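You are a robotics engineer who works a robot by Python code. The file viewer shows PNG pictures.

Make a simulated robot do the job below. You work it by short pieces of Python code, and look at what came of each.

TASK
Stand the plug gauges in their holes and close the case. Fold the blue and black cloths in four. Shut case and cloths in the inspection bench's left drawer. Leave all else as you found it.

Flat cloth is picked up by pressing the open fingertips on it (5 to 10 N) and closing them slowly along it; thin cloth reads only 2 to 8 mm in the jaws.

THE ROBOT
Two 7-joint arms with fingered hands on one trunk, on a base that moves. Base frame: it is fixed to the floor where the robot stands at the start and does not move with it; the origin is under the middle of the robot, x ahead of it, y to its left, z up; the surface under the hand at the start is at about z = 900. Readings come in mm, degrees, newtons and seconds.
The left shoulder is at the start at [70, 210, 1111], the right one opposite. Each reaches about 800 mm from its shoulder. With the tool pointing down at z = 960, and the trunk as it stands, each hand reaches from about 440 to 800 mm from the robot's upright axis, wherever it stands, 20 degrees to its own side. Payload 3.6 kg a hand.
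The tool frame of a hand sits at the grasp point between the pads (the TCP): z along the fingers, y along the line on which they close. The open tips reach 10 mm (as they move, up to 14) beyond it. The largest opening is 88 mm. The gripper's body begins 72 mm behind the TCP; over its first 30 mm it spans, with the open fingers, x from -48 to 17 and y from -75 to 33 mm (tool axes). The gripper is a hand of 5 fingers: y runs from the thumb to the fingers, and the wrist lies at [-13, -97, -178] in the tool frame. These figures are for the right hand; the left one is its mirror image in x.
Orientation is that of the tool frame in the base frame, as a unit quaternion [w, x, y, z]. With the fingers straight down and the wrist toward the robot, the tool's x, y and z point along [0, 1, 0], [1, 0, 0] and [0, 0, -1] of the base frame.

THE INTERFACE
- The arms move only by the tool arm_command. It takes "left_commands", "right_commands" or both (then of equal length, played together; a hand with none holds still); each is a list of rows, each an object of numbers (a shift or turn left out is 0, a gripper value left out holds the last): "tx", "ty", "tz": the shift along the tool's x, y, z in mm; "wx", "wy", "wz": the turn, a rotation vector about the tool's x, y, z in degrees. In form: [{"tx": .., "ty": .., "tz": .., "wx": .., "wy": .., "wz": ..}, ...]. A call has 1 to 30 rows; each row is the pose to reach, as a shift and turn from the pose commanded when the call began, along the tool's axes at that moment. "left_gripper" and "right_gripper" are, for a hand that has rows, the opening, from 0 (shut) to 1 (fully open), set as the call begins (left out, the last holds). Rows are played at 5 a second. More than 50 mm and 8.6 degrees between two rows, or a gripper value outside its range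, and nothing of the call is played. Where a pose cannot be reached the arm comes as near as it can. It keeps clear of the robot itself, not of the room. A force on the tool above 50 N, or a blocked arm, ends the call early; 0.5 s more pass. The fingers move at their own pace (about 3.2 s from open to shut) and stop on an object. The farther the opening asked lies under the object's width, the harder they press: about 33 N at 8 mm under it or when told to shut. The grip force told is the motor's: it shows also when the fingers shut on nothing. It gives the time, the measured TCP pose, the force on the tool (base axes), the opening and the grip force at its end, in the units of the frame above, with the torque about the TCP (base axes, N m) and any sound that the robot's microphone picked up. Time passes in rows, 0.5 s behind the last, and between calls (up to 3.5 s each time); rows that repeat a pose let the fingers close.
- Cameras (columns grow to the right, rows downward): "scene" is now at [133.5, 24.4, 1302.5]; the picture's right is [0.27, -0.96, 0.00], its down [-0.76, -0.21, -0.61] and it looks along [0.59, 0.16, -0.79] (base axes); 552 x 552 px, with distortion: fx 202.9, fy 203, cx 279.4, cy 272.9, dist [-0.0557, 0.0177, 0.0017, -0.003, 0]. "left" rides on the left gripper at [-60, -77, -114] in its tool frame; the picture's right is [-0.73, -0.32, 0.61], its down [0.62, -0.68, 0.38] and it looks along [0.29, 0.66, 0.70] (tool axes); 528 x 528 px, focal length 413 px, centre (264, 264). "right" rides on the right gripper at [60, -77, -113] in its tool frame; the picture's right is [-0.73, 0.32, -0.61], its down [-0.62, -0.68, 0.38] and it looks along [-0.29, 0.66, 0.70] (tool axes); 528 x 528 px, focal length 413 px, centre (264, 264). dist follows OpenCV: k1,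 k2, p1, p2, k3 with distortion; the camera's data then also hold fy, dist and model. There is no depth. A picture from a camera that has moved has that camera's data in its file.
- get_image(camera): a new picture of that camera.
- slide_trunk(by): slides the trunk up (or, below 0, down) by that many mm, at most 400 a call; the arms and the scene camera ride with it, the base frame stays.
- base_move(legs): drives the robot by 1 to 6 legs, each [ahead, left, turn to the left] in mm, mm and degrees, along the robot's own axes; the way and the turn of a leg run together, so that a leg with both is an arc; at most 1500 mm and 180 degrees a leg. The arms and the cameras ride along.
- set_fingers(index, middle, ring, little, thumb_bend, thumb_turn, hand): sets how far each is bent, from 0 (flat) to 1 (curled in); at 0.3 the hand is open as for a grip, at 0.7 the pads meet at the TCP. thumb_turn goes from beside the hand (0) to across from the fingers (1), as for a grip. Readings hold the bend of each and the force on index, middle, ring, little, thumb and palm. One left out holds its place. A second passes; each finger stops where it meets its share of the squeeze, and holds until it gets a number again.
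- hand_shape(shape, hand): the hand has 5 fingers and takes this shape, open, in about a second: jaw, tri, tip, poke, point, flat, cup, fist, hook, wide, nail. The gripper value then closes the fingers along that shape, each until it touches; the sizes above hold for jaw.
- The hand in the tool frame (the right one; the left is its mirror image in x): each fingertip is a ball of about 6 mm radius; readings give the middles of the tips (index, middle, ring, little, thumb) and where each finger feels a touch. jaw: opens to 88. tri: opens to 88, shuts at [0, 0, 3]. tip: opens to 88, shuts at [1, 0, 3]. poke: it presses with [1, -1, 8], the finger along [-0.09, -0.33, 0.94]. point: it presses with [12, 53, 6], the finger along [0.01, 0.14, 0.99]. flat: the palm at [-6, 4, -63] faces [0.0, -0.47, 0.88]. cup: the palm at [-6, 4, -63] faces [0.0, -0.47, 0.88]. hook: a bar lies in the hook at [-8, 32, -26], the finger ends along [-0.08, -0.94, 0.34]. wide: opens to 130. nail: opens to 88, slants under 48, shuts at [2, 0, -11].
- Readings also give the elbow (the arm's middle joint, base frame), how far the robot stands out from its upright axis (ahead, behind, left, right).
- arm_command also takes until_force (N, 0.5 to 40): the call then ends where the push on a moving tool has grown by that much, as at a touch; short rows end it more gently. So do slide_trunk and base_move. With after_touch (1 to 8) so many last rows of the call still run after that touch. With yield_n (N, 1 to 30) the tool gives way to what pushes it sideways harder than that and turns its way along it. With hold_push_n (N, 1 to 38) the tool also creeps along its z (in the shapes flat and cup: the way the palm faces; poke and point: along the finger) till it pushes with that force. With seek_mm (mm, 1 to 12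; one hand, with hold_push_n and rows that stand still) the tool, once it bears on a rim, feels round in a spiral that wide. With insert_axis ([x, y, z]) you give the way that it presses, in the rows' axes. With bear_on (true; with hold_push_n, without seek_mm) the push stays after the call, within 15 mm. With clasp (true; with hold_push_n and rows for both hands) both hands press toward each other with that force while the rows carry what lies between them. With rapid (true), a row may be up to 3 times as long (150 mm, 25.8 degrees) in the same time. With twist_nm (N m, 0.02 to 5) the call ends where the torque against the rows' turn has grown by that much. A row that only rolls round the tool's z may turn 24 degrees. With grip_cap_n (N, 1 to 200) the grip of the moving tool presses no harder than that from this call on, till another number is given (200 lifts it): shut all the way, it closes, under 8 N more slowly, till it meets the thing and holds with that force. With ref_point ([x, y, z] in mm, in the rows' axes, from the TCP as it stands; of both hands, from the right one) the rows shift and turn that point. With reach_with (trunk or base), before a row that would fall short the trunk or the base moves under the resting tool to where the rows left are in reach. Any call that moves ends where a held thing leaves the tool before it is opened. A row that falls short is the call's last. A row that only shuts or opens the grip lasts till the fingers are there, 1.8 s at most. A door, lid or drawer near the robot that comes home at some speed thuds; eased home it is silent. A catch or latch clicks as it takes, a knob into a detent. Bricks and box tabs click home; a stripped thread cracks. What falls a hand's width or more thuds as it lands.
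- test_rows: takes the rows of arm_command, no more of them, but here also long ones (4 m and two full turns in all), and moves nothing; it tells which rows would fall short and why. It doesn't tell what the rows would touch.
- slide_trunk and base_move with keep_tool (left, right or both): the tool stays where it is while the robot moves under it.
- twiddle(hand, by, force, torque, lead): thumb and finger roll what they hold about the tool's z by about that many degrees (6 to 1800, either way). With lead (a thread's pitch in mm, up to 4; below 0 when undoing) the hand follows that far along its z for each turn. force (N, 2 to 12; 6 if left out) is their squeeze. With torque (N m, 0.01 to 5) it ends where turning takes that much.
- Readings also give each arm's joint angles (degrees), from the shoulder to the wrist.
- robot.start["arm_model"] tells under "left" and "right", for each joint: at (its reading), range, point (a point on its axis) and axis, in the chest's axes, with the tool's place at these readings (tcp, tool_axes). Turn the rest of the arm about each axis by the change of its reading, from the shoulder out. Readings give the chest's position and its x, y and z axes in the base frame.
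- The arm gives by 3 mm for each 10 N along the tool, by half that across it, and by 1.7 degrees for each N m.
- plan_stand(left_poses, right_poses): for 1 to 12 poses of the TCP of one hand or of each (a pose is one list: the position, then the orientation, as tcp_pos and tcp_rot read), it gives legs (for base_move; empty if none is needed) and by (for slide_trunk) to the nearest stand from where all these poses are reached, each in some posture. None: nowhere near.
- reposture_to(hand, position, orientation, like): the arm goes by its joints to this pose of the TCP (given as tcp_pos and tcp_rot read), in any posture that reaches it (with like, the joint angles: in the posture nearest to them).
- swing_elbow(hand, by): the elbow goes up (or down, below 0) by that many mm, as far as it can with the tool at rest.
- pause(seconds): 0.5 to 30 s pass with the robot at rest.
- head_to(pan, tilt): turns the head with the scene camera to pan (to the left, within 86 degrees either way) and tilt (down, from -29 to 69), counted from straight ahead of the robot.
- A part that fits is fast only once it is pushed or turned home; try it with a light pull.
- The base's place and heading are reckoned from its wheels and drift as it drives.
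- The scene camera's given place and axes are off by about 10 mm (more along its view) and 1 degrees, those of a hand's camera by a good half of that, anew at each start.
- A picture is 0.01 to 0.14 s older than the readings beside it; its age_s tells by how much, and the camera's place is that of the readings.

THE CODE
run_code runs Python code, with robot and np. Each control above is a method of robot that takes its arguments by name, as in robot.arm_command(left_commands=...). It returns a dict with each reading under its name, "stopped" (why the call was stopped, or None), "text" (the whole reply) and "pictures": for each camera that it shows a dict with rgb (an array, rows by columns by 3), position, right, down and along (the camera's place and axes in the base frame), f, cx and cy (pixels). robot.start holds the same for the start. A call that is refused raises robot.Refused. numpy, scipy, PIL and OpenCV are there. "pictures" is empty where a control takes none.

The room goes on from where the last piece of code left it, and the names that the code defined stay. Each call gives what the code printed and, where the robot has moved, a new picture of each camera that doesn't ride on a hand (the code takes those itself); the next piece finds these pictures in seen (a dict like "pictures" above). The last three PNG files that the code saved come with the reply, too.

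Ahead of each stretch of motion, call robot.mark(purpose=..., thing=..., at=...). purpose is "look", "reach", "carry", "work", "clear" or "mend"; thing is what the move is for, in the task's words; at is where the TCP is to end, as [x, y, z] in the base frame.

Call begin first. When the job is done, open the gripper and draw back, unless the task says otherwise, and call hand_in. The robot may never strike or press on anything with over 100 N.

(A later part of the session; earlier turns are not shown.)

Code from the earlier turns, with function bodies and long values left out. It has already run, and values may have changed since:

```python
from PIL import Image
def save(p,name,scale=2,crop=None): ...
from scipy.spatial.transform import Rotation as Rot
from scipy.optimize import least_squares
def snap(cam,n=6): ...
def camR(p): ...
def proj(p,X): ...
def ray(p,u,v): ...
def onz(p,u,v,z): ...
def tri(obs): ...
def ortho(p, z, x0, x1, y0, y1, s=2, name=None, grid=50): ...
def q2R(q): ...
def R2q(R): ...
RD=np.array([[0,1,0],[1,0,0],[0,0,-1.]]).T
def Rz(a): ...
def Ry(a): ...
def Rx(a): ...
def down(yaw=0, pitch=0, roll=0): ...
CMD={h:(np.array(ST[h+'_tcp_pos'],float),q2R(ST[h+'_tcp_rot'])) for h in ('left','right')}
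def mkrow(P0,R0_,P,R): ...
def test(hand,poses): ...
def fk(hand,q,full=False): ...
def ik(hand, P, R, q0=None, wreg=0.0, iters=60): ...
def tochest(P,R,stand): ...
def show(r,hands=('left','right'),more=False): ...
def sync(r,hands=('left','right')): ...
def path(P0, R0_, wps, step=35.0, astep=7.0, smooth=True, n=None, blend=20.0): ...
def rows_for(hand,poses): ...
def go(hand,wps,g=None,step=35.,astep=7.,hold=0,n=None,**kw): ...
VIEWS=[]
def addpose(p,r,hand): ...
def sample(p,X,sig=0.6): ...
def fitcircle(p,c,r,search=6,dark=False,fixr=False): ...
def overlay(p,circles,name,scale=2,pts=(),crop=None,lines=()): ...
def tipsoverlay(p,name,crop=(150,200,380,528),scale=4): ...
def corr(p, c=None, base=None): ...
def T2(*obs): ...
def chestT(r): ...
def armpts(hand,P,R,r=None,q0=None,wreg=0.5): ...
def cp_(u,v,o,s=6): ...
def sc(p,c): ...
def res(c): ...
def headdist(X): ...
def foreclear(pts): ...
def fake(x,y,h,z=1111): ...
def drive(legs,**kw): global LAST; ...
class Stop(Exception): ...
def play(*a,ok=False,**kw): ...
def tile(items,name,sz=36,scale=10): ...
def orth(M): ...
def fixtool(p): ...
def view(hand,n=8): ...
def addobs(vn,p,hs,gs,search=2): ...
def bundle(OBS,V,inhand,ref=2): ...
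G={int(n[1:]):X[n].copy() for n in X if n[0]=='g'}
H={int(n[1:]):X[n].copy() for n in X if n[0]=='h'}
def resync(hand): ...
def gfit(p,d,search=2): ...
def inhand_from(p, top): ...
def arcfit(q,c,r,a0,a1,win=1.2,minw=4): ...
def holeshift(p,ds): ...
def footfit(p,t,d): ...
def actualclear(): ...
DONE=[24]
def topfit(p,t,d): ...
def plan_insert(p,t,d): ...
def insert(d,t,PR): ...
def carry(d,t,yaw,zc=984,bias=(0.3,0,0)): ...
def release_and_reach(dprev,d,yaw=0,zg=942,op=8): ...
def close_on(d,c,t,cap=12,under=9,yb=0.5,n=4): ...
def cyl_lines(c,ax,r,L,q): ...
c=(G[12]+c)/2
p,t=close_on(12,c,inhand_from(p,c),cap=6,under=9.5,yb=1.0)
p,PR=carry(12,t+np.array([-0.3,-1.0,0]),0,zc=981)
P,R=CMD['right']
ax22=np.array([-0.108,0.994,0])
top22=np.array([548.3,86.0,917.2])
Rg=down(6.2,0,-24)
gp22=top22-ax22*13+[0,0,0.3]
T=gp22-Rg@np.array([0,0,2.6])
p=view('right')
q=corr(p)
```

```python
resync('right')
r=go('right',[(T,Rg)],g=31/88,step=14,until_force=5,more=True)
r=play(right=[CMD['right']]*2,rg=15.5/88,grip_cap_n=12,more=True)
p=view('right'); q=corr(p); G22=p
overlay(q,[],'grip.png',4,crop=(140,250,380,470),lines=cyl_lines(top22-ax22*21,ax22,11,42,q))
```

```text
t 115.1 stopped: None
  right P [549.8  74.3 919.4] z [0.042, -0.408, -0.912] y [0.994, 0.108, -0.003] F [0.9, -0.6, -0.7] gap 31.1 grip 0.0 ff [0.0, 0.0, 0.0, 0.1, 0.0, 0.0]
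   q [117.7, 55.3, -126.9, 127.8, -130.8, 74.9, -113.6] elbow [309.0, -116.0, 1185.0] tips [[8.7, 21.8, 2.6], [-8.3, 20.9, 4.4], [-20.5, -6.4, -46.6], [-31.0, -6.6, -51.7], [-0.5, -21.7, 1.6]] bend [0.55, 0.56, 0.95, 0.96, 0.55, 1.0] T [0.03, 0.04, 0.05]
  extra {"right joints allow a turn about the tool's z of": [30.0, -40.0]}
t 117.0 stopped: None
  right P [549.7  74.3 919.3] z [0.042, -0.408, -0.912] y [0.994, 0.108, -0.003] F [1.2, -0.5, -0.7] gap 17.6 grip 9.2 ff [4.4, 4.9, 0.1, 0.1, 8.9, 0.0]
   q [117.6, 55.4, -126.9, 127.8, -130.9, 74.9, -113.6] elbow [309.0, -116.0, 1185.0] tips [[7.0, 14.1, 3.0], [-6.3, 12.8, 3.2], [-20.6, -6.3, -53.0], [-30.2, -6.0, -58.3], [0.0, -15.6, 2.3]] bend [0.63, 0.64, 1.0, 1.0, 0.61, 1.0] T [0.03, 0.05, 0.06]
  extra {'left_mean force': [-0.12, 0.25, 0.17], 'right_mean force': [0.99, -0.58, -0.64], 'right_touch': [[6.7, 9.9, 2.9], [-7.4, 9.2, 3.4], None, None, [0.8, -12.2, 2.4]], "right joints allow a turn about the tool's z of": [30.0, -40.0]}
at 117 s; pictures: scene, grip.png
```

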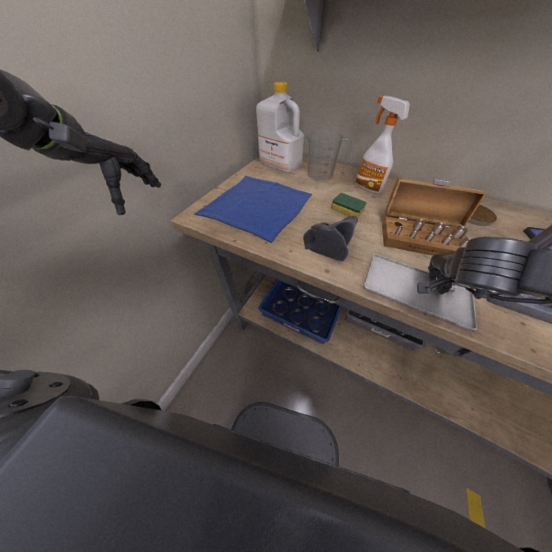

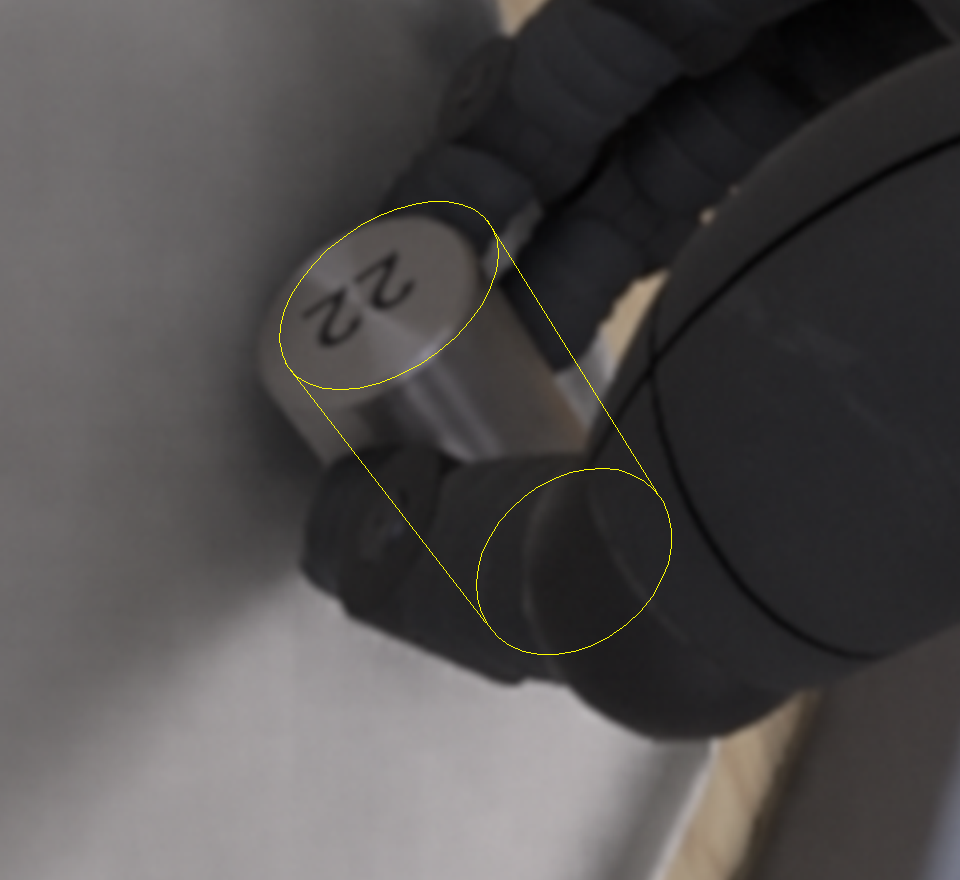

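```python
P,R=resync('right')
def RG(roll,pitch=0): return Rz(6.2)@Rx(roll)@Ry(-pitch)@RD
wps=[(P+[0,1,10],RG(-22)),(np.array([545,95,940]),RG(5)),(np.array([540,120,947]),RG(35)),(np.array([538,132,947]),RG(52))]
ps=path(P,R,wps,step=20,astep=6.5)
print(test('right',ps))
for Pp,Rp in ps[::3]+ps[-1:]:
    q,e,mg,pts=armpts('right',Pp,Rp); print(Pp,round(e),round(mg),round(foreclear(pts)),pts[3],pts[5])
robot.mark(purpose='mend',thing='plug gauge 22',at=[538,132,937])
r=play(right=ps,more=True)
p=view('right'); q=corr(p)
c22t=G22['R'].T@(top22+[-2,0,0]-ax22*21-G22['P']); a22t=G22['R'].T@ax22
print(p['R']@a22t)
overlay(q,[],'grip.png',4,crop=(140,250,380,470),lines=cyl_lines(p['P']+p['R']@c22t,p['R']@a22t,11,42,q))
S=snap('scene',8); s=corr(S); overlay(s,[],'s.png',8,crop=(370,230,530,340),lines=cyl_lines(p['P']+p['R']@c22t,p['R']@a22t,11,42,s))
```

```text
every row is in reach
right fingertips at the last pose, as now bent (base frame): [[550.0, 140.0, 951.0], [551.0, 131.0, 940.0], [538.0, 76.0, 963.0], [539.0, 67.0, 959.0], [522.0, 131.0, 946.0]]
[549.7  75.6 929.3] 0 7 203 [ 303.6 -122.7 1180.4] [ 447.5  118.9 1099.2]
[546.3  89.6 937. ] 0 18 194 [ 266.9 -151.2 1149.8] [ 450.5   74.  1115.2]
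[543.  104.9 942.8] 0 21 170 [ 238.1 -165.6 1132.6] [ 453.6   31.  1109.3]
[539.9 120.9 947. ] 0 24 143 [ 219.4 -172.7 1119. ] [ 455.9   -4.2 1083. ]
[538. 132. 947.] 0 16 126 [ 212.4 -174.8 1103.3] [ 457.6  -25.5 1046.5]
[538. 132. 947.] 0 16 126 [ 212.4 -174.8 1103.3] [ 457.6  -25.5 1046.5]
t 120.3 stopped: stopped in row 13 (right hand): the held thing left the tool; the commanded pose is now the measured one
  right P [537.9 129.9 947.2] z [-0.079, 0.763, -0.642] y [0.994, 0.11, 0.008] F [-1.3, 1.4, 1.8] gap 15.9 grip 0.1 ff [0.1, 0.0, 0.0, 0.0, 0.0, 0.0]
   q [101.2, 79.7, -113.6, 117.2, -60.7, 22.6, -155.7] elbow [211.0, -174.0, 1115.0] tips [[7.1, 14.0, 4.3], [-7.6, 13.5, 3.1], [-20.8, -6.2, -46.5], [-31.4, -6.8, -52.4], [0.4, -14.6, 1.8]] bend [0.62, 0.63, 0.95, 0.96, 0.63, 1.0] T [-0.27, 0.12, -0.27]
  extra {"right joints allow a turn about the tool's z of": [0.0, 0.0], 'stopped in row 13 (right hand)': 'the held thing left the tool; the commanded pose is now the measured one'}
Traceback (most recent call last):
  File "code48", line 10, in <module>
    r=play(right=ps,more=True)
  File "code22", line 6, in play
    if r.get('stopped') and not ok: raise Stop(r['stopped'])
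                                    ^^^^^^^^^^^^^^^^^^^^^^^^
Stop: stopped in row 13 (right hand): the held thing left the tool; the commanded pose is now the measured one
at 120 s; pictures: scene
```

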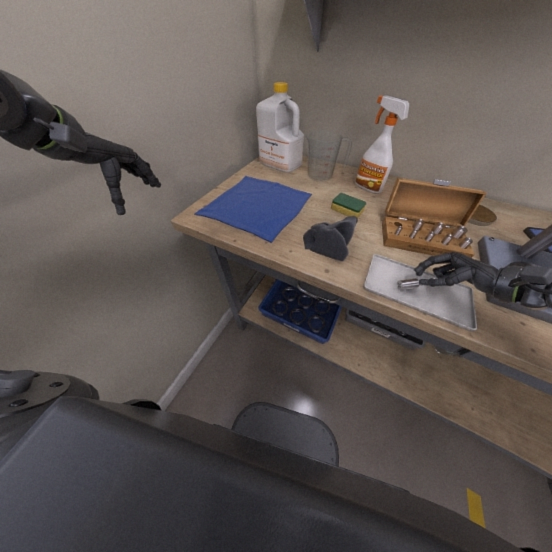

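```python
p=view('right'); q=corr(p); save(p,'a.png')
S=snap('scene',10); s=corr(S); save(S,'s.png',8,(350,230,530,340))
ortho(q,917.2,470,620,80,250,5,'c.png',grid=10)
print(r['text'])
```

```text
clock: 117.0
left_tcp_pos: [478.6, 720.0, 1081.0]
left_tcp_rot: [0.0, 0.707, 0.707, -0.001]
left_contact_force: [-0.1, 0.3, 0.1]
left_mean force: [-0.12, 0.25, 0.17]
left_ft_torque: [-0.04, 0.02, -0.01]
left_finger_gap: 87.8
left_grip_force: 0.0
left_shape: jaw
left_bend: [0.3, 0.3, 0.3, 0.3, 0.3, 0.97]
left_finger forces: [0.0, 0.1, 0.1, 0.1, 0.1, 0.1]
left_fingertips: [[-4.9, 49.0, 1.9], [9.1, 49.7, 3.1], [23.6, 50.4, 0.2], [35.8, 48.2, -16.4], [0.3, -49.7, 1.5]]
left_joint angles: [30.7, 105.8, -9.7, 120.9, 95.7, -68.2, 29.5]
left_elbow: [116.0, 840.0, 1193.0]
right_tcp_pos: [549.7, 74.3, 919.3]
right_tcp_rot: [0.155, 0.653, 0.728, -0.141]
right_contact_force: [1.2, -0.5, -0.7]
right_mean force: [0.99, -0.58, -0.64]
right_ft_torque: [0.03, 0.05, 0.06]
right_finger_gap: 17.6
right_grip_force: 9.2
right_shape: tri
right_bend: [0.63, 0.64, 1.0, 1.0, 0.61, 1.0]
right_finger forces: [4.4, 4.9, 0.1, 0.1, 8.9, 0.0]
right_fingertips: [[7.0, 14.1, 3.0], [-6.3, 12.8, 3.2], [-20.6, -6.3, -53.0], [-30.2, -6.0, -58.3], [0.0, -15.6, 2.3]]
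right_touch: [[6.7, 9.9, 2.9], [-7.4, 9.2, 3.4], -, -, [0.8, -12.2, 2.4]]
right_joint angles: [117.6, 55.4, -126.9, 127.8, -130.9, 74.9, -113.6]
right_elbow: [309.0, -116.0, 1185.0]
right joints allow a turn about the tool's z of: [30.0, -40.0]
trunk travel left (down, up): [-646.0, 294.0]
robot x, y, heading: [61.1, 334.5, -0.5]
stands out: [540.0, 270.0, 580.0, 520.0]
chest position: [62.8, 334.4, 1110.4]
chest axes: [[1.0, -0.0018, -0.0019], [0.0018, 1.0, -0.0005], [0.0019, 0.0005, 1.0]]
head pan, tilt: [15.4, 52.4]
at 120 s; pictures: a.png, s.png, c.png
```

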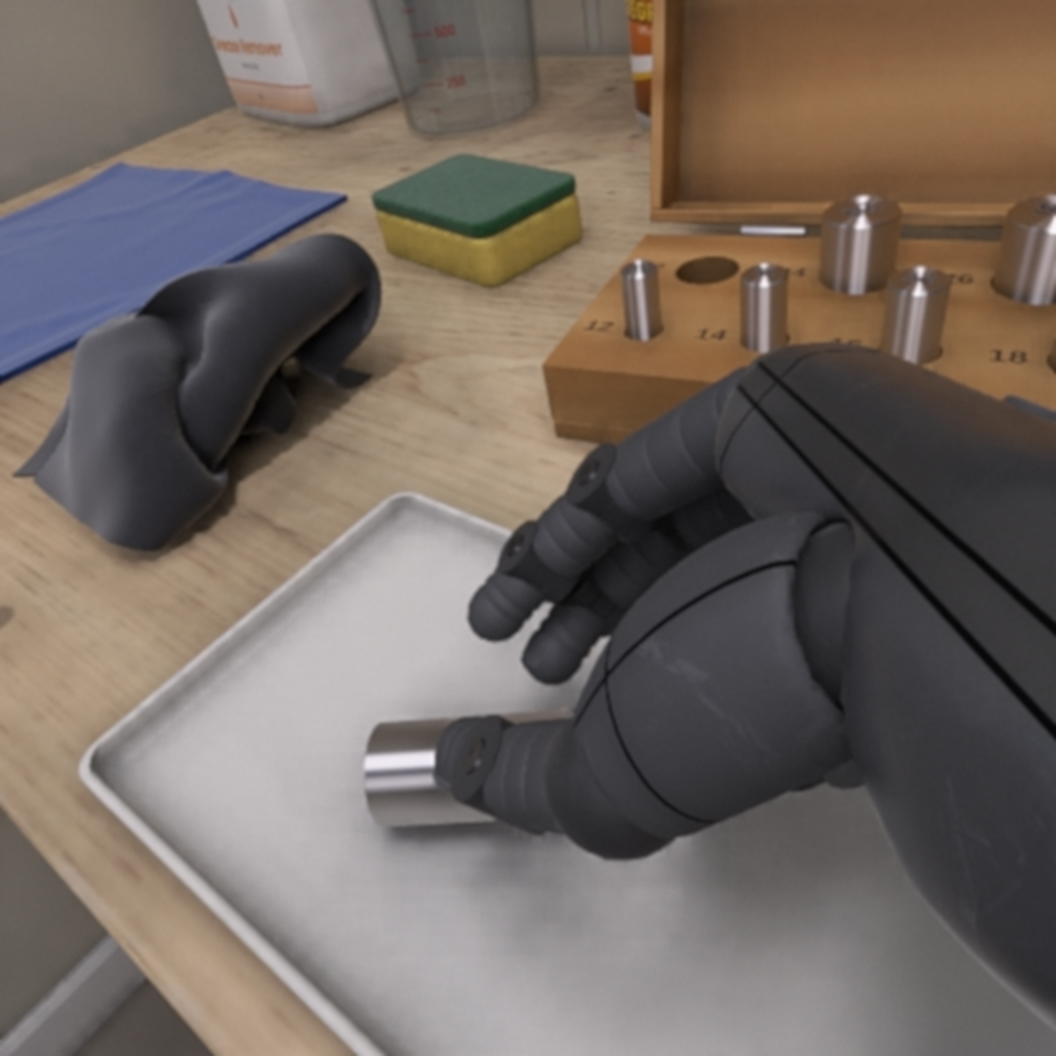

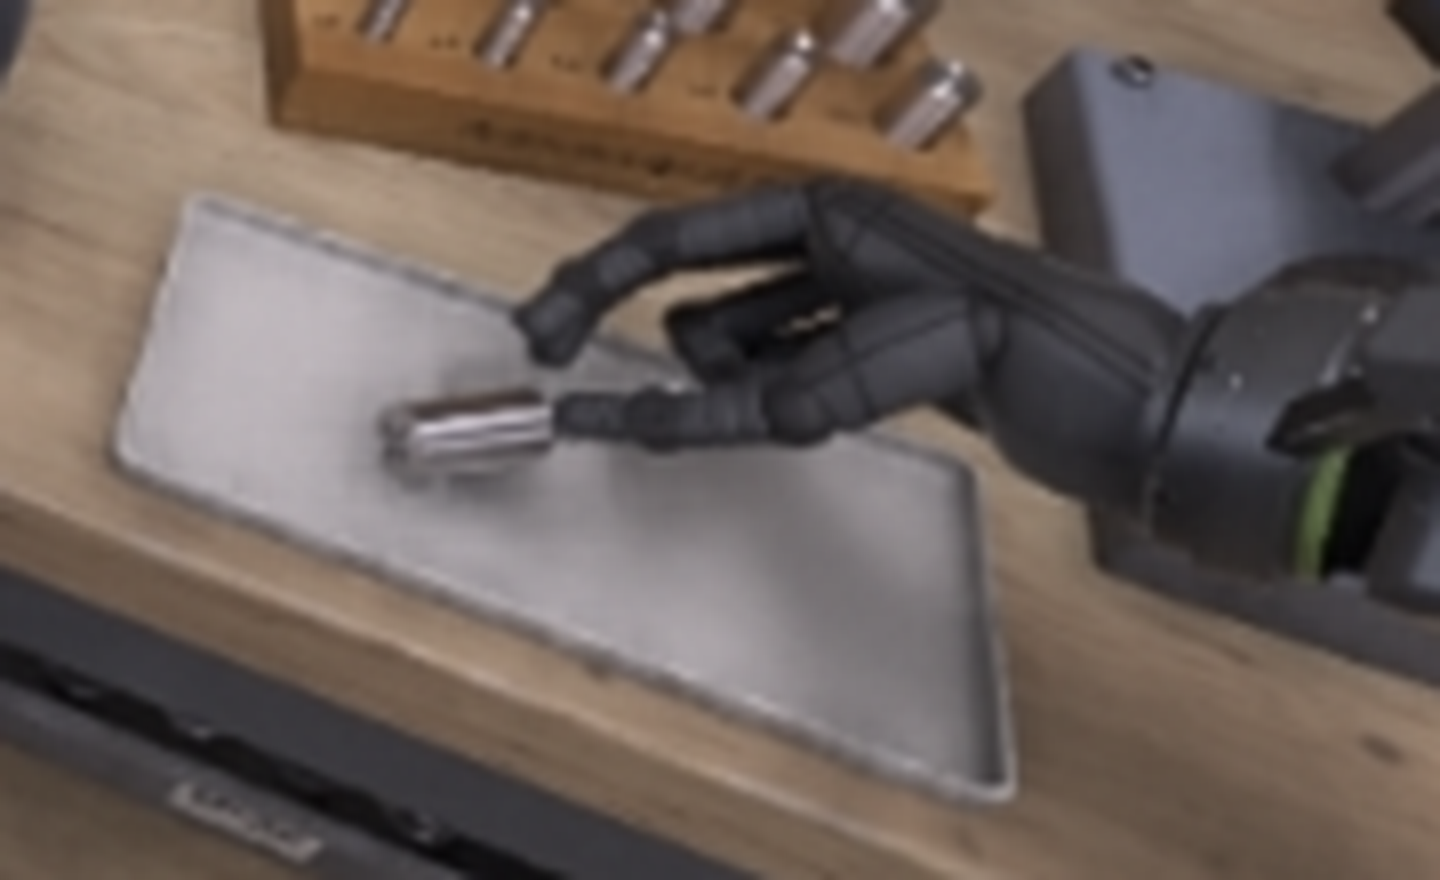

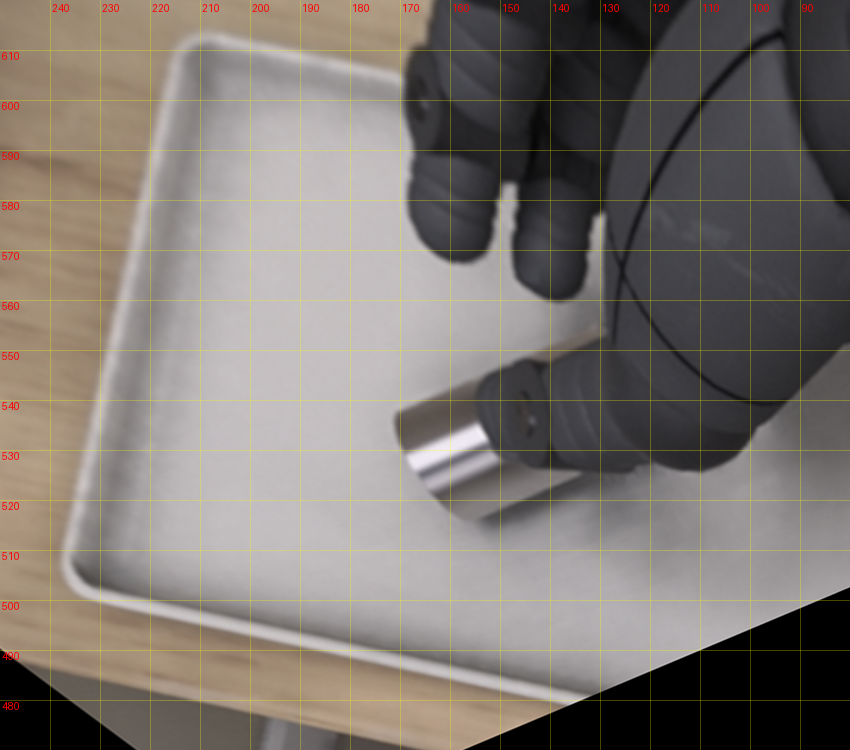

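```python
top22=np.array([526.5,163,917.2]); ax22=np.array([-0.40,0.917,0]); yaw22=23.5
def RG(roll,pitch=0,yaw=None): return Rz(yaw22 if yaw is None else yaw)@Rx(roll)@Ry(-pitch)@RD
P,R=resync('right')
T=top22-ax22*8+[0,0,36]
robot.mark(purpose='mend',thing='plug gauge 22',at=(T-[0,0,34]).round().tolist())
r=robot.hand_shape(shape='tip',hand='right'); LAST=r; show(r,['right'],True)
r=go('right',[(np.array([535,140,960]),RG(20,0,14)),(T,RG(-15))],g=34/88,step=25,astep=7.5,more=True)
p=view('right'); q=corr(p)
overlay(q,[],'pre.png',4,crop=(80,230,380,500),lines=cyl_lines(top22-ax22*21,ax22,11,42,q))
ortho(q,917.2,490,580,100,200,8,'c.png',grid=10)
```

```text
t 121.2 stopped: None
  right P [537.9 129.9 947. ] z [-0.08, 0.762, -0.643] y [0.994, 0.109, 0.006] F [-1.2, 1.3, 1.6] gap 82.0 grip 0.1 ff [0.0, 0.0, 0.0, 0.1, 0.0, 0.0]
   q [101.1, 79.7, -113.6, 117.1, -60.7, 22.7, -155.7] elbow [211.0, -174.0, 1115.0] tips [[1.1, 47.5, 2.1], [-6.6, -3.4, -36.2], [-20.8, -6.2, -46.5], [-31.4, -6.8, -52.4], [0.6, -49.0, 2.5]] bend [0.31, 0.9, 0.95, 0.96, 0.33, 0.98] T [-0.25, 0.12, -0.25]
t 124.1 stopped: None
  right P [530.2 156.2 953.2] z [0.106, -0.236, -0.966] y [0.917, 0.398, 0.004] F [1.1, -0.8, -0.6] gap 34.8 grip 0.0 ff [0.0, 0.0, 0.0, 0.1, 0.0, 0.0]
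   q [118.7, 54.9, -118.3, 132.0, -121.2, 65.0, -122.6] elbow [310.0, -113.0, 1193.0] tips [[-0.4, 23.3, 3.0], [-7.0, -2.9, -40.5], [-20.8, -6.2, -46.5], [-29.4, -6.5, -51.9], [-0.4, -24.3, 1.1]] bend [0.55, 0.93, 0.95, 0.96, 0.55, 1.0] T [0.08, 0.09, 0.09]
  extra {"right joints allow a turn about the tool's z of": [100.0, -30.0]}
at 124 s; pictures: scene, pre.png, c.png
```

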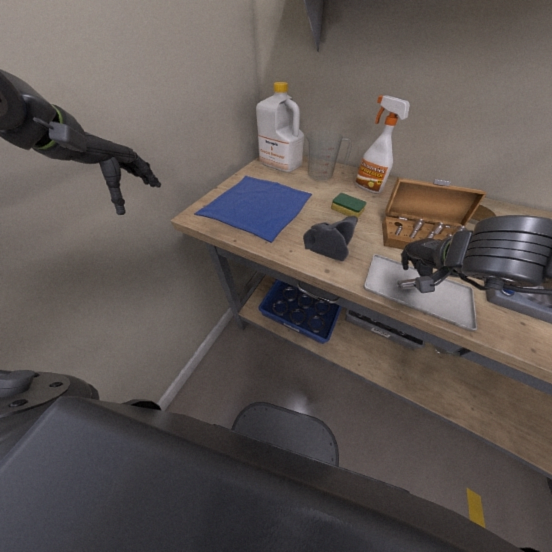

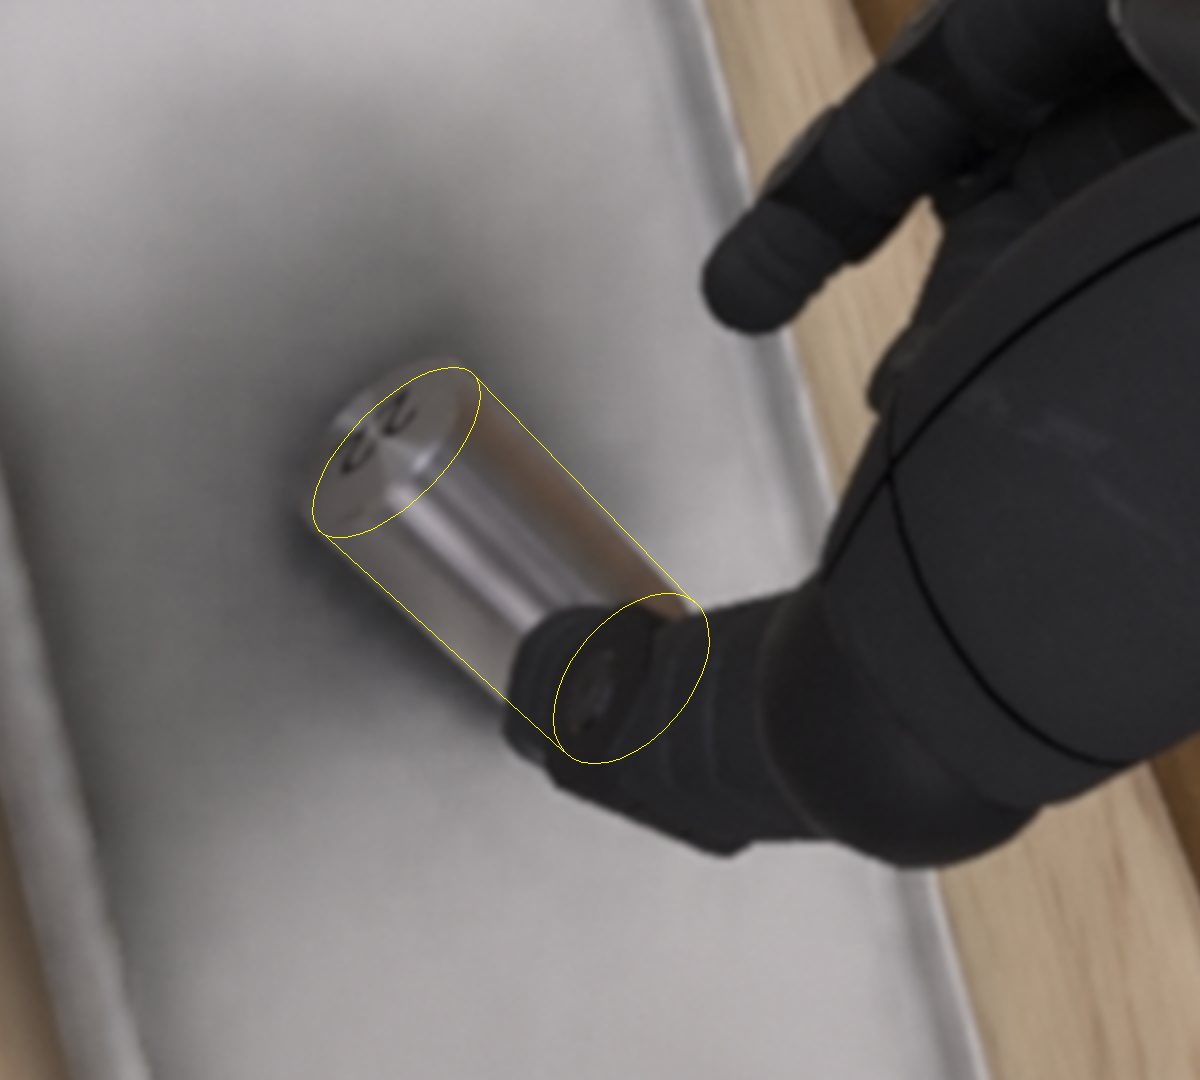

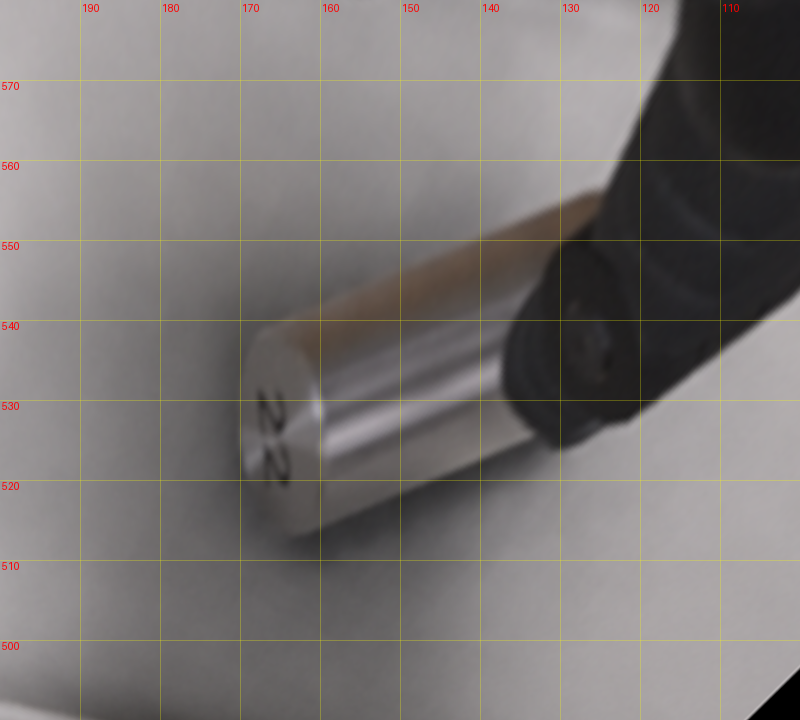

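```python
yaw22=22.5; ax22=Rz(yaw22)@np.array([0,1.,0]); top22=np.array([525.7,165.3,917.2])
Fp=top22-42*ax22-[0,0,11.3]; tipmid=np.array([0,-0.3,2.5])
def arc(th,roll,dz=0):
    a=np.radians(th); X=Fp+ax22*(33*np.cos(a)-11*np.sin(a))+np.array([0,0,33*np.sin(a)+11*np.cos(a)+dz]); R=RG(roll); return X-R@tipmid,R
resync('right')
r=go('right',[arc(0,-15)],step=16,until_force=5)
r=play(right=[CMD['right']]*3,rg=12/88,grip_cap_n=6,more=True)
p=view('right'); q=corr(p)
overlay(q,[],'grip.png',4,crop=(140,250,380,470),lines=cyl_lines(top22-ax22*21,ax22,11,42,q))
assert r['right_finger forces'][0]>2
r=play(right=[arc(th,-15+th/3) for th in (5,12,20,27,30)],more=True)
p=view('right'); q=corr(p)
def gauge_at(th):
    a=np.radians(th); A=ax22*np.cos(a)+np.array([0,0,np.sin(a)]); U=-ax22*np.sin(a)+np.array([0,0,np.cos(a)]); return Fp+[0,0,.3]+A*21+U*11,A
overlay(q,[],'lift.png',4,crop=(140,250,380,470),lines=cyl_lines(*gauge_at(30),11,42,q))
S=snap('scene',8); s=corr(S); overlay(s,[],'s.png',8,crop=(370,230,480,320),lines=cyl_lines(*gauge_at(30),11,42,s))
```

```text
t 126.0 stopped: None
  right P [528.8 157.4 919.2] z [0.1, -0.239, -0.966] y [0.924, 0.382, 0.001] F [1.0, -0.2, -0.1] gap 34.8 grip 0.1 ff [0.1, 0.1, 0.1, 0.0, 0.0, 0.0]
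  extra {"right joints allow a turn about the tool's z of": [100.0, -30.0]}
t 128.3 stopped: None
  right P [528.7 157.7 919.4] z [0.097, -0.239, -0.966] y [0.925, 0.38, -0.001] F [0.8, -0.5, 1.2] gap 18.2 grip 5.7 ff [5.5, 0.1, 0.0, 0.1, 5.3, 0.0]
   q [113.6, 53.8, -119.9, 132.2, -128.3, 64.8, -117.6] elbow [320.0, -110.0, 1178.0] tips [[-0.4, 15.2, 4.0], [-6.8, -2.5, -48.8], [-21.4, -5.1, -54.8], [-31.5, -5.2, -58.9], [0.2, -15.2, 2.2]] bend [0.61, 1.0, 1.0, 1.0, 0.62, 1.0] T [0.05, 0.05, 0.06]
  extra {'left_mean force': [-0.12, 0.26, 0.18], 'right_mean force': [0.88, -0.44, 0.61], 'right_touch': [[1.0, 10.2, 3.8], None, None, None, [0.1, -10.0, 3.4]], "right joints allow a turn about the tool's z of": [100.0, -30.0]}
t 129.8 stopped: None
  right P [532.8 148.  933. ] z [0.032, -0.081, -0.996] y [0.924, 0.383, -0.002] F [0.1, -0.2, -2.4] gap 17.9 grip 5.5 ff [4.9, 0.0, 0.1, 0.1, 5.0, 0.1]
   q [116.3, 60.4, -119.7, 129.0, -117.6, 55.4, -125.5] elbow [292.0, -131.0, 1174.0] tips [[1.5, 15.1, 3.8], [-6.8, -2.5, -48.8], [-21.2, -4.1, -55.2], [-31.5, -5.2, -58.9], [0.2, -15.2, 2.2]] bend [0.61, 1.0, 1.0, 1.0, 0.62, 1.0] T [0.05, -0.05, 0.02]
  extra {'right_touch': [[0.6, 11.5, 4.1], None, None, None, [0.0, -9.4, 3.3]], "right joints allow a turn about the tool's z of": [110.0, -20.0]}
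at 130 s; pictures: scene, grip.png, lift.png, s.png
```

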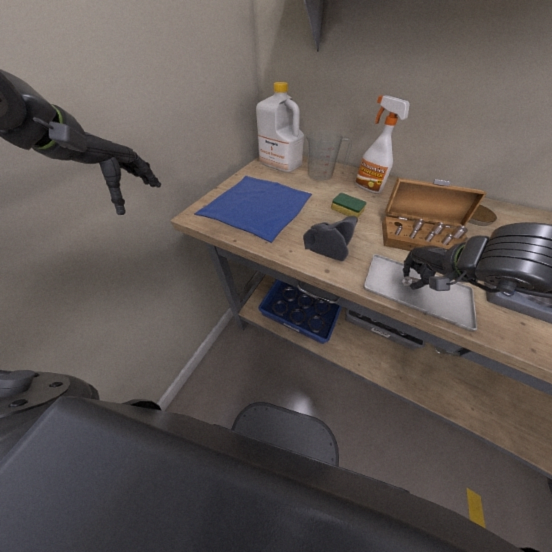

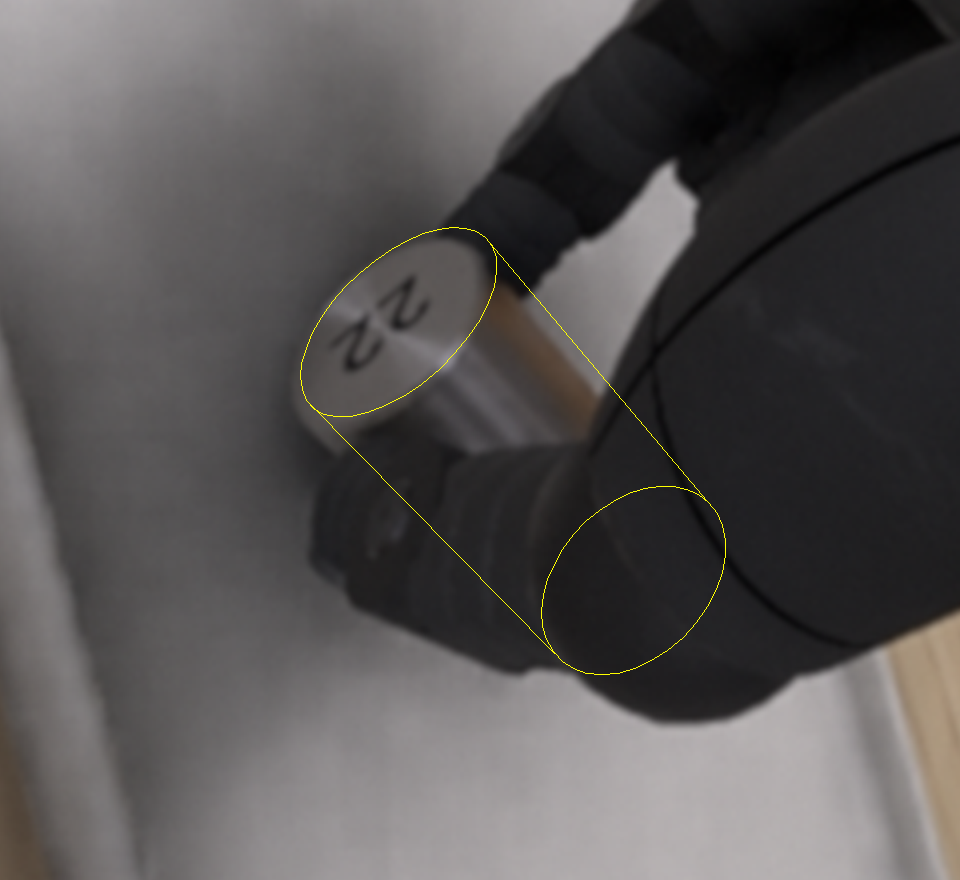

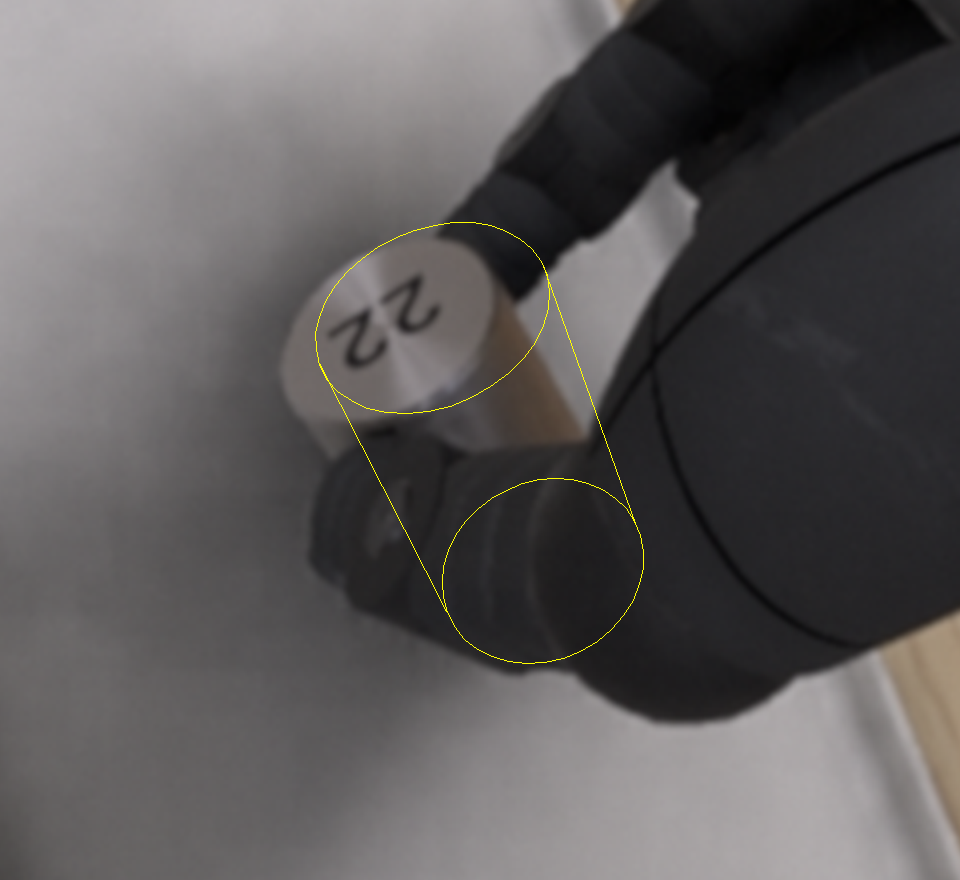

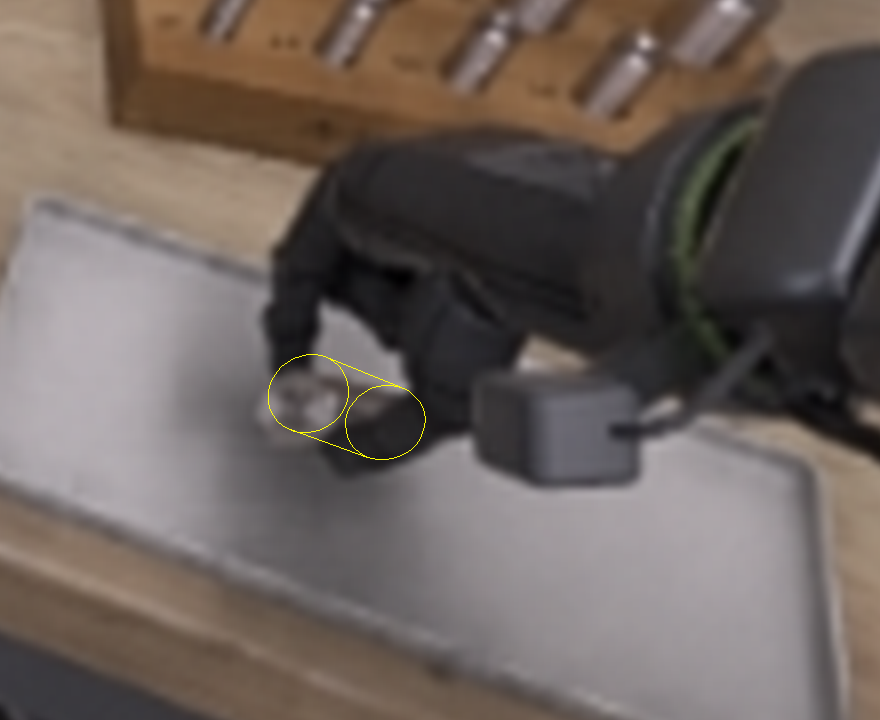

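```python
def bright(p,crop,scale,gam=0.55):
    a=p['rgb'][crop[1]:crop[3],crop[0]:crop[2]].astype(float); lo,hi=np.percentile(a,1),np.percentile(a,99.5)
    return Image.fromarray((255*np.clip((a-lo)/(hi-lo),0,1)**gam).astype(np.uint8)).resize(((crop[2]-crop[0])*scale,(crop[3]-crop[1])*scale),Image.BICUBIC)
pa,pb=VIEWS[-2],VIEWS[-1]
bright(pa,(195,285,305,385),10,0.9).save('a.png'); bright(pb,(195,285,305,385),10,0.9).save('b.png')
```

```text
at 130 s; pictures: a.png, b.png
```

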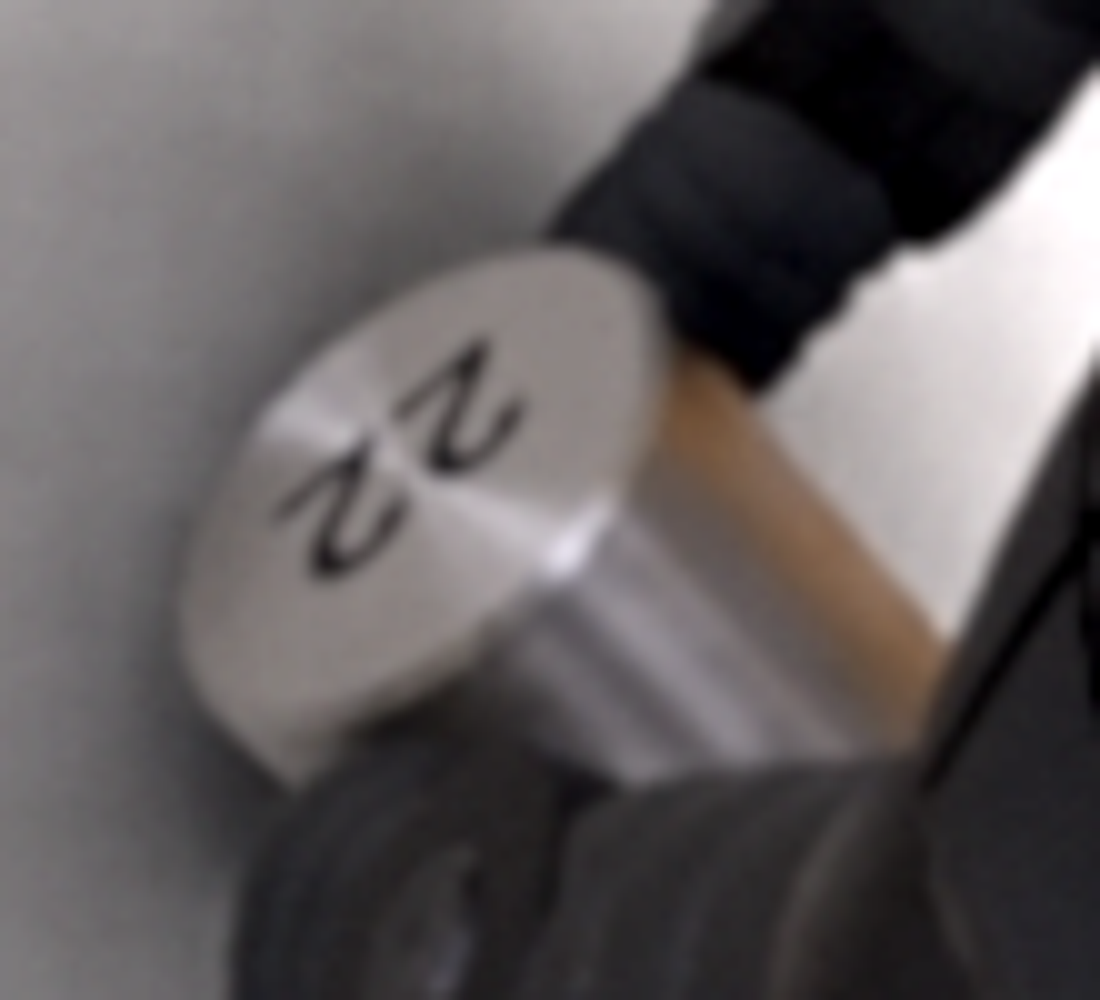

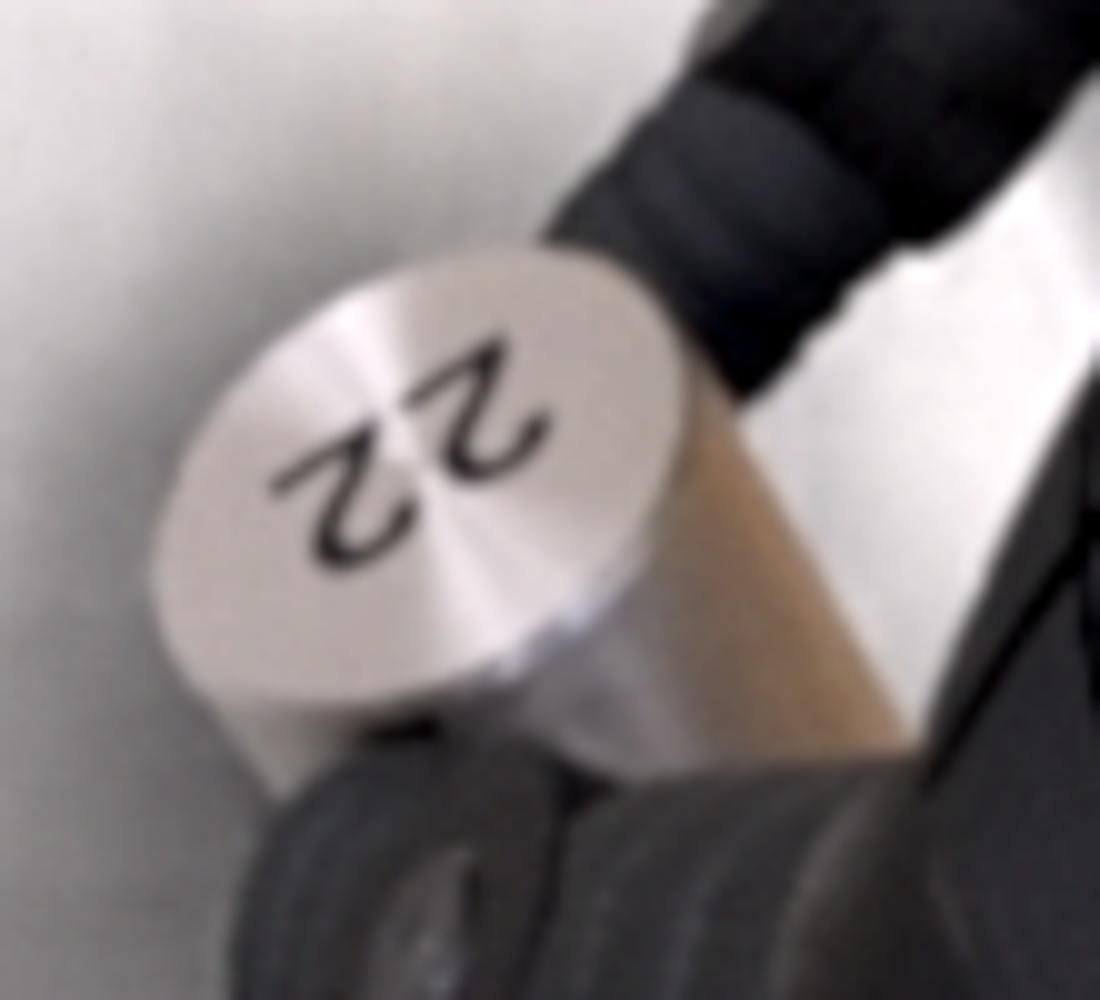

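```python
def fitcyl(p,rim,sides,c0,a0,r=11,prior=None):
    q=corr(p); o=q['position']; RM=[ray(q,*uv) for uv in rim]; SD=[ray(q,*uv) for uv in sides]
    def un(x):
        a=x[3:6]/np.linalg.norm(x[3:6]); return x[:3],a
    def res(x):
        c,a=un(x); out=[]
        for d in RM:
            X=o+d*((c-o)@a)/(d@a); rad=X-c; n=np.linalg.norm(rad); rad/=n
            tang=np.cross(a,rad); m=np.cross(d,tang); m/=np.linalg.norm(m); out.append((n-r)*abs(rad@m))
        for d in SD:
            n=np.cross(d,a); n/=np.linalg.norm(n); out.append(abs((c-o)@n)-r)
        out.append((np.linalg.norm(x[3:6])-1)*10)
        if prior: out+=prior(c,a)
        return out
    ff=least_squares(res,np.r_[c0,a0]); c,a=un(ff.x); return c,a,ff.fun
cv=lambda L:[(195+u/10,285+v/10) for u,v in L]
for pp,rim,sd in ((pa,[(545,243),(610,260),(660,320),(420,295),(330,362),(235,465),(180,600),(205,690),(625,480),(560,575),(440,668)],[(770,415),(860,530),(940,635),(240,735),(290,785)]),
                  (pb,[(530,243),(420,265),(310,320),(215,415),(150,570),(190,675),(610,265),(690,380),(660,520),(570,630),(440,690),(320,715)],[(750,430),(830,580),(915,735),(225,725),(272,795)])):
    pinch=pp['P']+pp['R']@np.array([0.3,0,3.2])
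    c,a,rs=fitcyl(pp,cv(rim),cv(sd),pinch+ax22*9,ax22,prior=lambda c,a:[0.3*(pp['R'][:,1]@(c-pinch))])
    d=pinch-c; print('top',c,'axis',a.round(3).tolist(),'elev',np.degrees(np.arcsin(a[2])).round(1),'pinch along',(-d@a).round(1),'off axis (tool)',pp['R'].T@(d-a*(d@a)),'lowest',(c-42*a)[2]-11*np.hypot(a[0],a[1]),'rms',np.std(rs).round(2))
```

```text
top [525.4 164.4 915.8] axis [-0.385, 0.923, 0.003] elev 0.2 pinch along 7.8 off axis (tool) [-0.1  0.3 -0.5] lowest 904.6406220179387 rms 0.13
top [529.1 155.3 931.5] axis [-0.362, 0.851, 0.381] elev 22.4 pinch along 8.0 off axis (tool) [-0.8  0.4 -1.6] lowest 905.2834130585569 rms 0.14
at 130 s; pictures: none, as the robot has not moved
```

```python
P,R=resync('right')
hax=np.cross(a,[0,0,1.]); hax/=np.linalg.norm(hax); U=np.cross(hax,a); Fp=c-42*a-11*U; print(hax,U,Fp)
def rig(ang,dyaw,dz=0):
    Q=Rz(dyaw)@Rot.from_rotvec(hax*np.radians(ang)).as_matrix(); return Fp+Q@(P-Fp)+[0,0,dz],Q@R
for dyaw in (0,-12):
    ps=[rig(62*s,dyaw*s,-0.6*min(1,4*s)) for s in np.r_[0.04,np.linspace(0.11,0.97,11),1]]
    print(dyaw,test('right',ps))
    qq=LAST['right_joint angles']
    for Pp,Rp in ps[::3]:
        qq,e,mg,pts=armpts('right',Pp,Rp,q0=qq); print(Pp,qq,round(e),round(mg),round(foreclear(pts)),pts[5])
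```

```text
[ 0.9  0.4 -0. ] [ 0.1 -0.4  0.9] [542.7 123.4 905.3]
0 every row is in reach
right fingertips at the last pose, as now bent (base frame): [[561.0, 121.0, 941.0], [564.0, 70.0, 963.0], [567.0, 58.0, 954.0], [569.0, 49.0, 948.0], [534.0, 108.0, 941.0]]
[533.2 146.9 934.3] [ 108.9   62.6 -111.1  127.7 -115.6   56.9 -129.2] 0 16 203 [ 445.9  105.6 1112.8]
[536.5 139.1 939.3] [ 102.2   69.  -104.   121.4  -98.5   48.4 -142.1] 0 23 174 [ 467.2   55.5 1110.7]
[540.5 129.8 942.7] [  90.9   72.6  -94.1  113.2  -76.1   43.9 -159.1] 0 13 127 [ 488.9    4.4 1093.7]
[544.7 119.9 943. ] [  34.2   60.8  -26.4  104.1  -75.3   63.7 -164.6] 0 7 79 [ 508.   -40.4 1062. ]
[547.9 112.3 941.2] [  28.    54.7  -17.8   96.5  -67.9   68.4 -168.6] 0 3 53 [ 520.1  -68.8 1028.5]
-12 every row is in reach
right fingertips at the last pose, as now bent (base frame): [[560.0, 117.0, 941.0], [552.0, 67.0, 963.0], [553.0, 54.0, 954.0], [553.0, 45.0, 948.0], [530.0, 110.0, 941.0]]
[533.4 147.  934.3] [ 108.9   62.5 -111.1  127.7 -115.8   57.2 -128.6] 0 16 203 [ 445.7  106.4 1112.8]
[537.4 139.5 939.3] [ 102.3   68.8 -104.   122.5 -102.1   49.3 -136.1] 0 21 179 [ 463.3   60.  1110.7]
[541.2 130.  942.7] [  93.6   73.8  -97.2  116.8  -84.5   41.5 -146.6] 0 25 141 [ 475.9   11.2 1093.7]
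[544.  119.6 943. ] [  78.1   77.1  -85.4  111.1  -63.3   36.1 -160.9] 0 11 103 [ 481.2  -32.3 1062. ]
[545.4 111.5 941.2] [  23.6   67.4  -24.1  106.9  -65.7   47.1 -160.8] 0 11 89 [ 480.6  -59.9 1028.5]
at 130 s; pictures: scene
```

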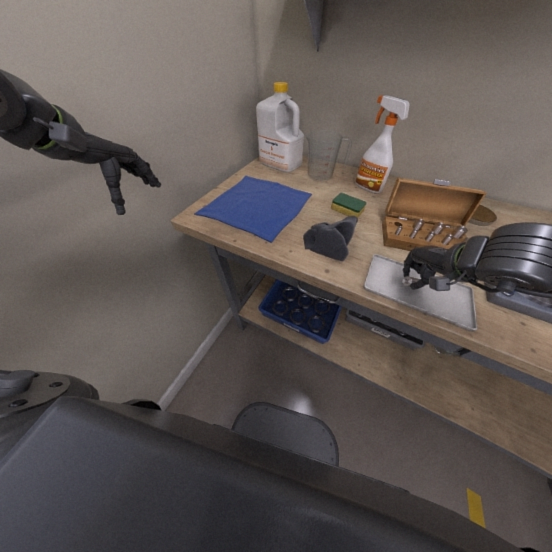

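```python
ps=[rig(60*s,-20*s,-0.6*min(1,4*s)) for s in np.r_[0.03,np.linspace(0.09,0.97,13),1]]
print(test('right',ps))
P_before,R_before=P.copy(),R.copy()
r=play(right=ps,more=True)
p=view('right'); q=corr(p); print(actualclear())
ct=R.T@(c-P); at=R.T@a
overlay(q,[],'lift.png',4,crop=(140,250,380,470),lines=cyl_lines(p['P']+p['R']@(ct-21*at),p['R']@at,11,42,q)); print(p['R']@at)
S=snap('scene',8); s=corr(S); overlay(s,[],'s.png',8,crop=(370,230,520,330),lines=cyl_lines(p['P']+p['R']@(ct-21*at),p['R']@at,11,42,s))
bright(p,(195,285,305,385),10,0.9).save('b.png')
```

```text
every row is in reach
right fingertips at the last pose, as now bent (base frame): [[559.0, 116.0, 941.0], [544.0, 68.0, 965.0], [543.0, 55.0, 957.0], [542.0, 46.0, 951.0], [529.0, 113.0, 941.0]]
t 133.4 stopped: None
  right P [544.4 111.2 942.8] z [-0.045, 0.817, -0.575] y [0.999, 0.048, -0.01] F [-1.5, 1.8, 4.7] gap 18.5 grip 5.7 ff [5.5, 0.0, 0.1, 0.0, 5.2, 0.0]
   q [94.9, 81.7, -109.3, 114.4, -49.5, 21.4, -164.6] elbow [202.0, -176.0, 1107.0] tips [[1.5, 15.1, 3.8], [-6.8, -2.5, -48.8], [-21.2, -4.1, -55.2], [-31.7, -4.9, -59.9], [0.9, -14.6, 1.3]] bend [0.62, 1.0, 1.0, 1.0, 0.62, 1.0] T [-0.33, 0.11, -0.37]
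  extra {'right_touch': [[1.6, 10.9, 4.1], None, None, None, [0.1, -11.1, 2.8]], "right joints allow a turn about the tool's z of": [0.0, 0.0]}
117
[-0.   0.1  1. ]
at 133 s; pictures: scene, lift.png, s.png, b.png
```

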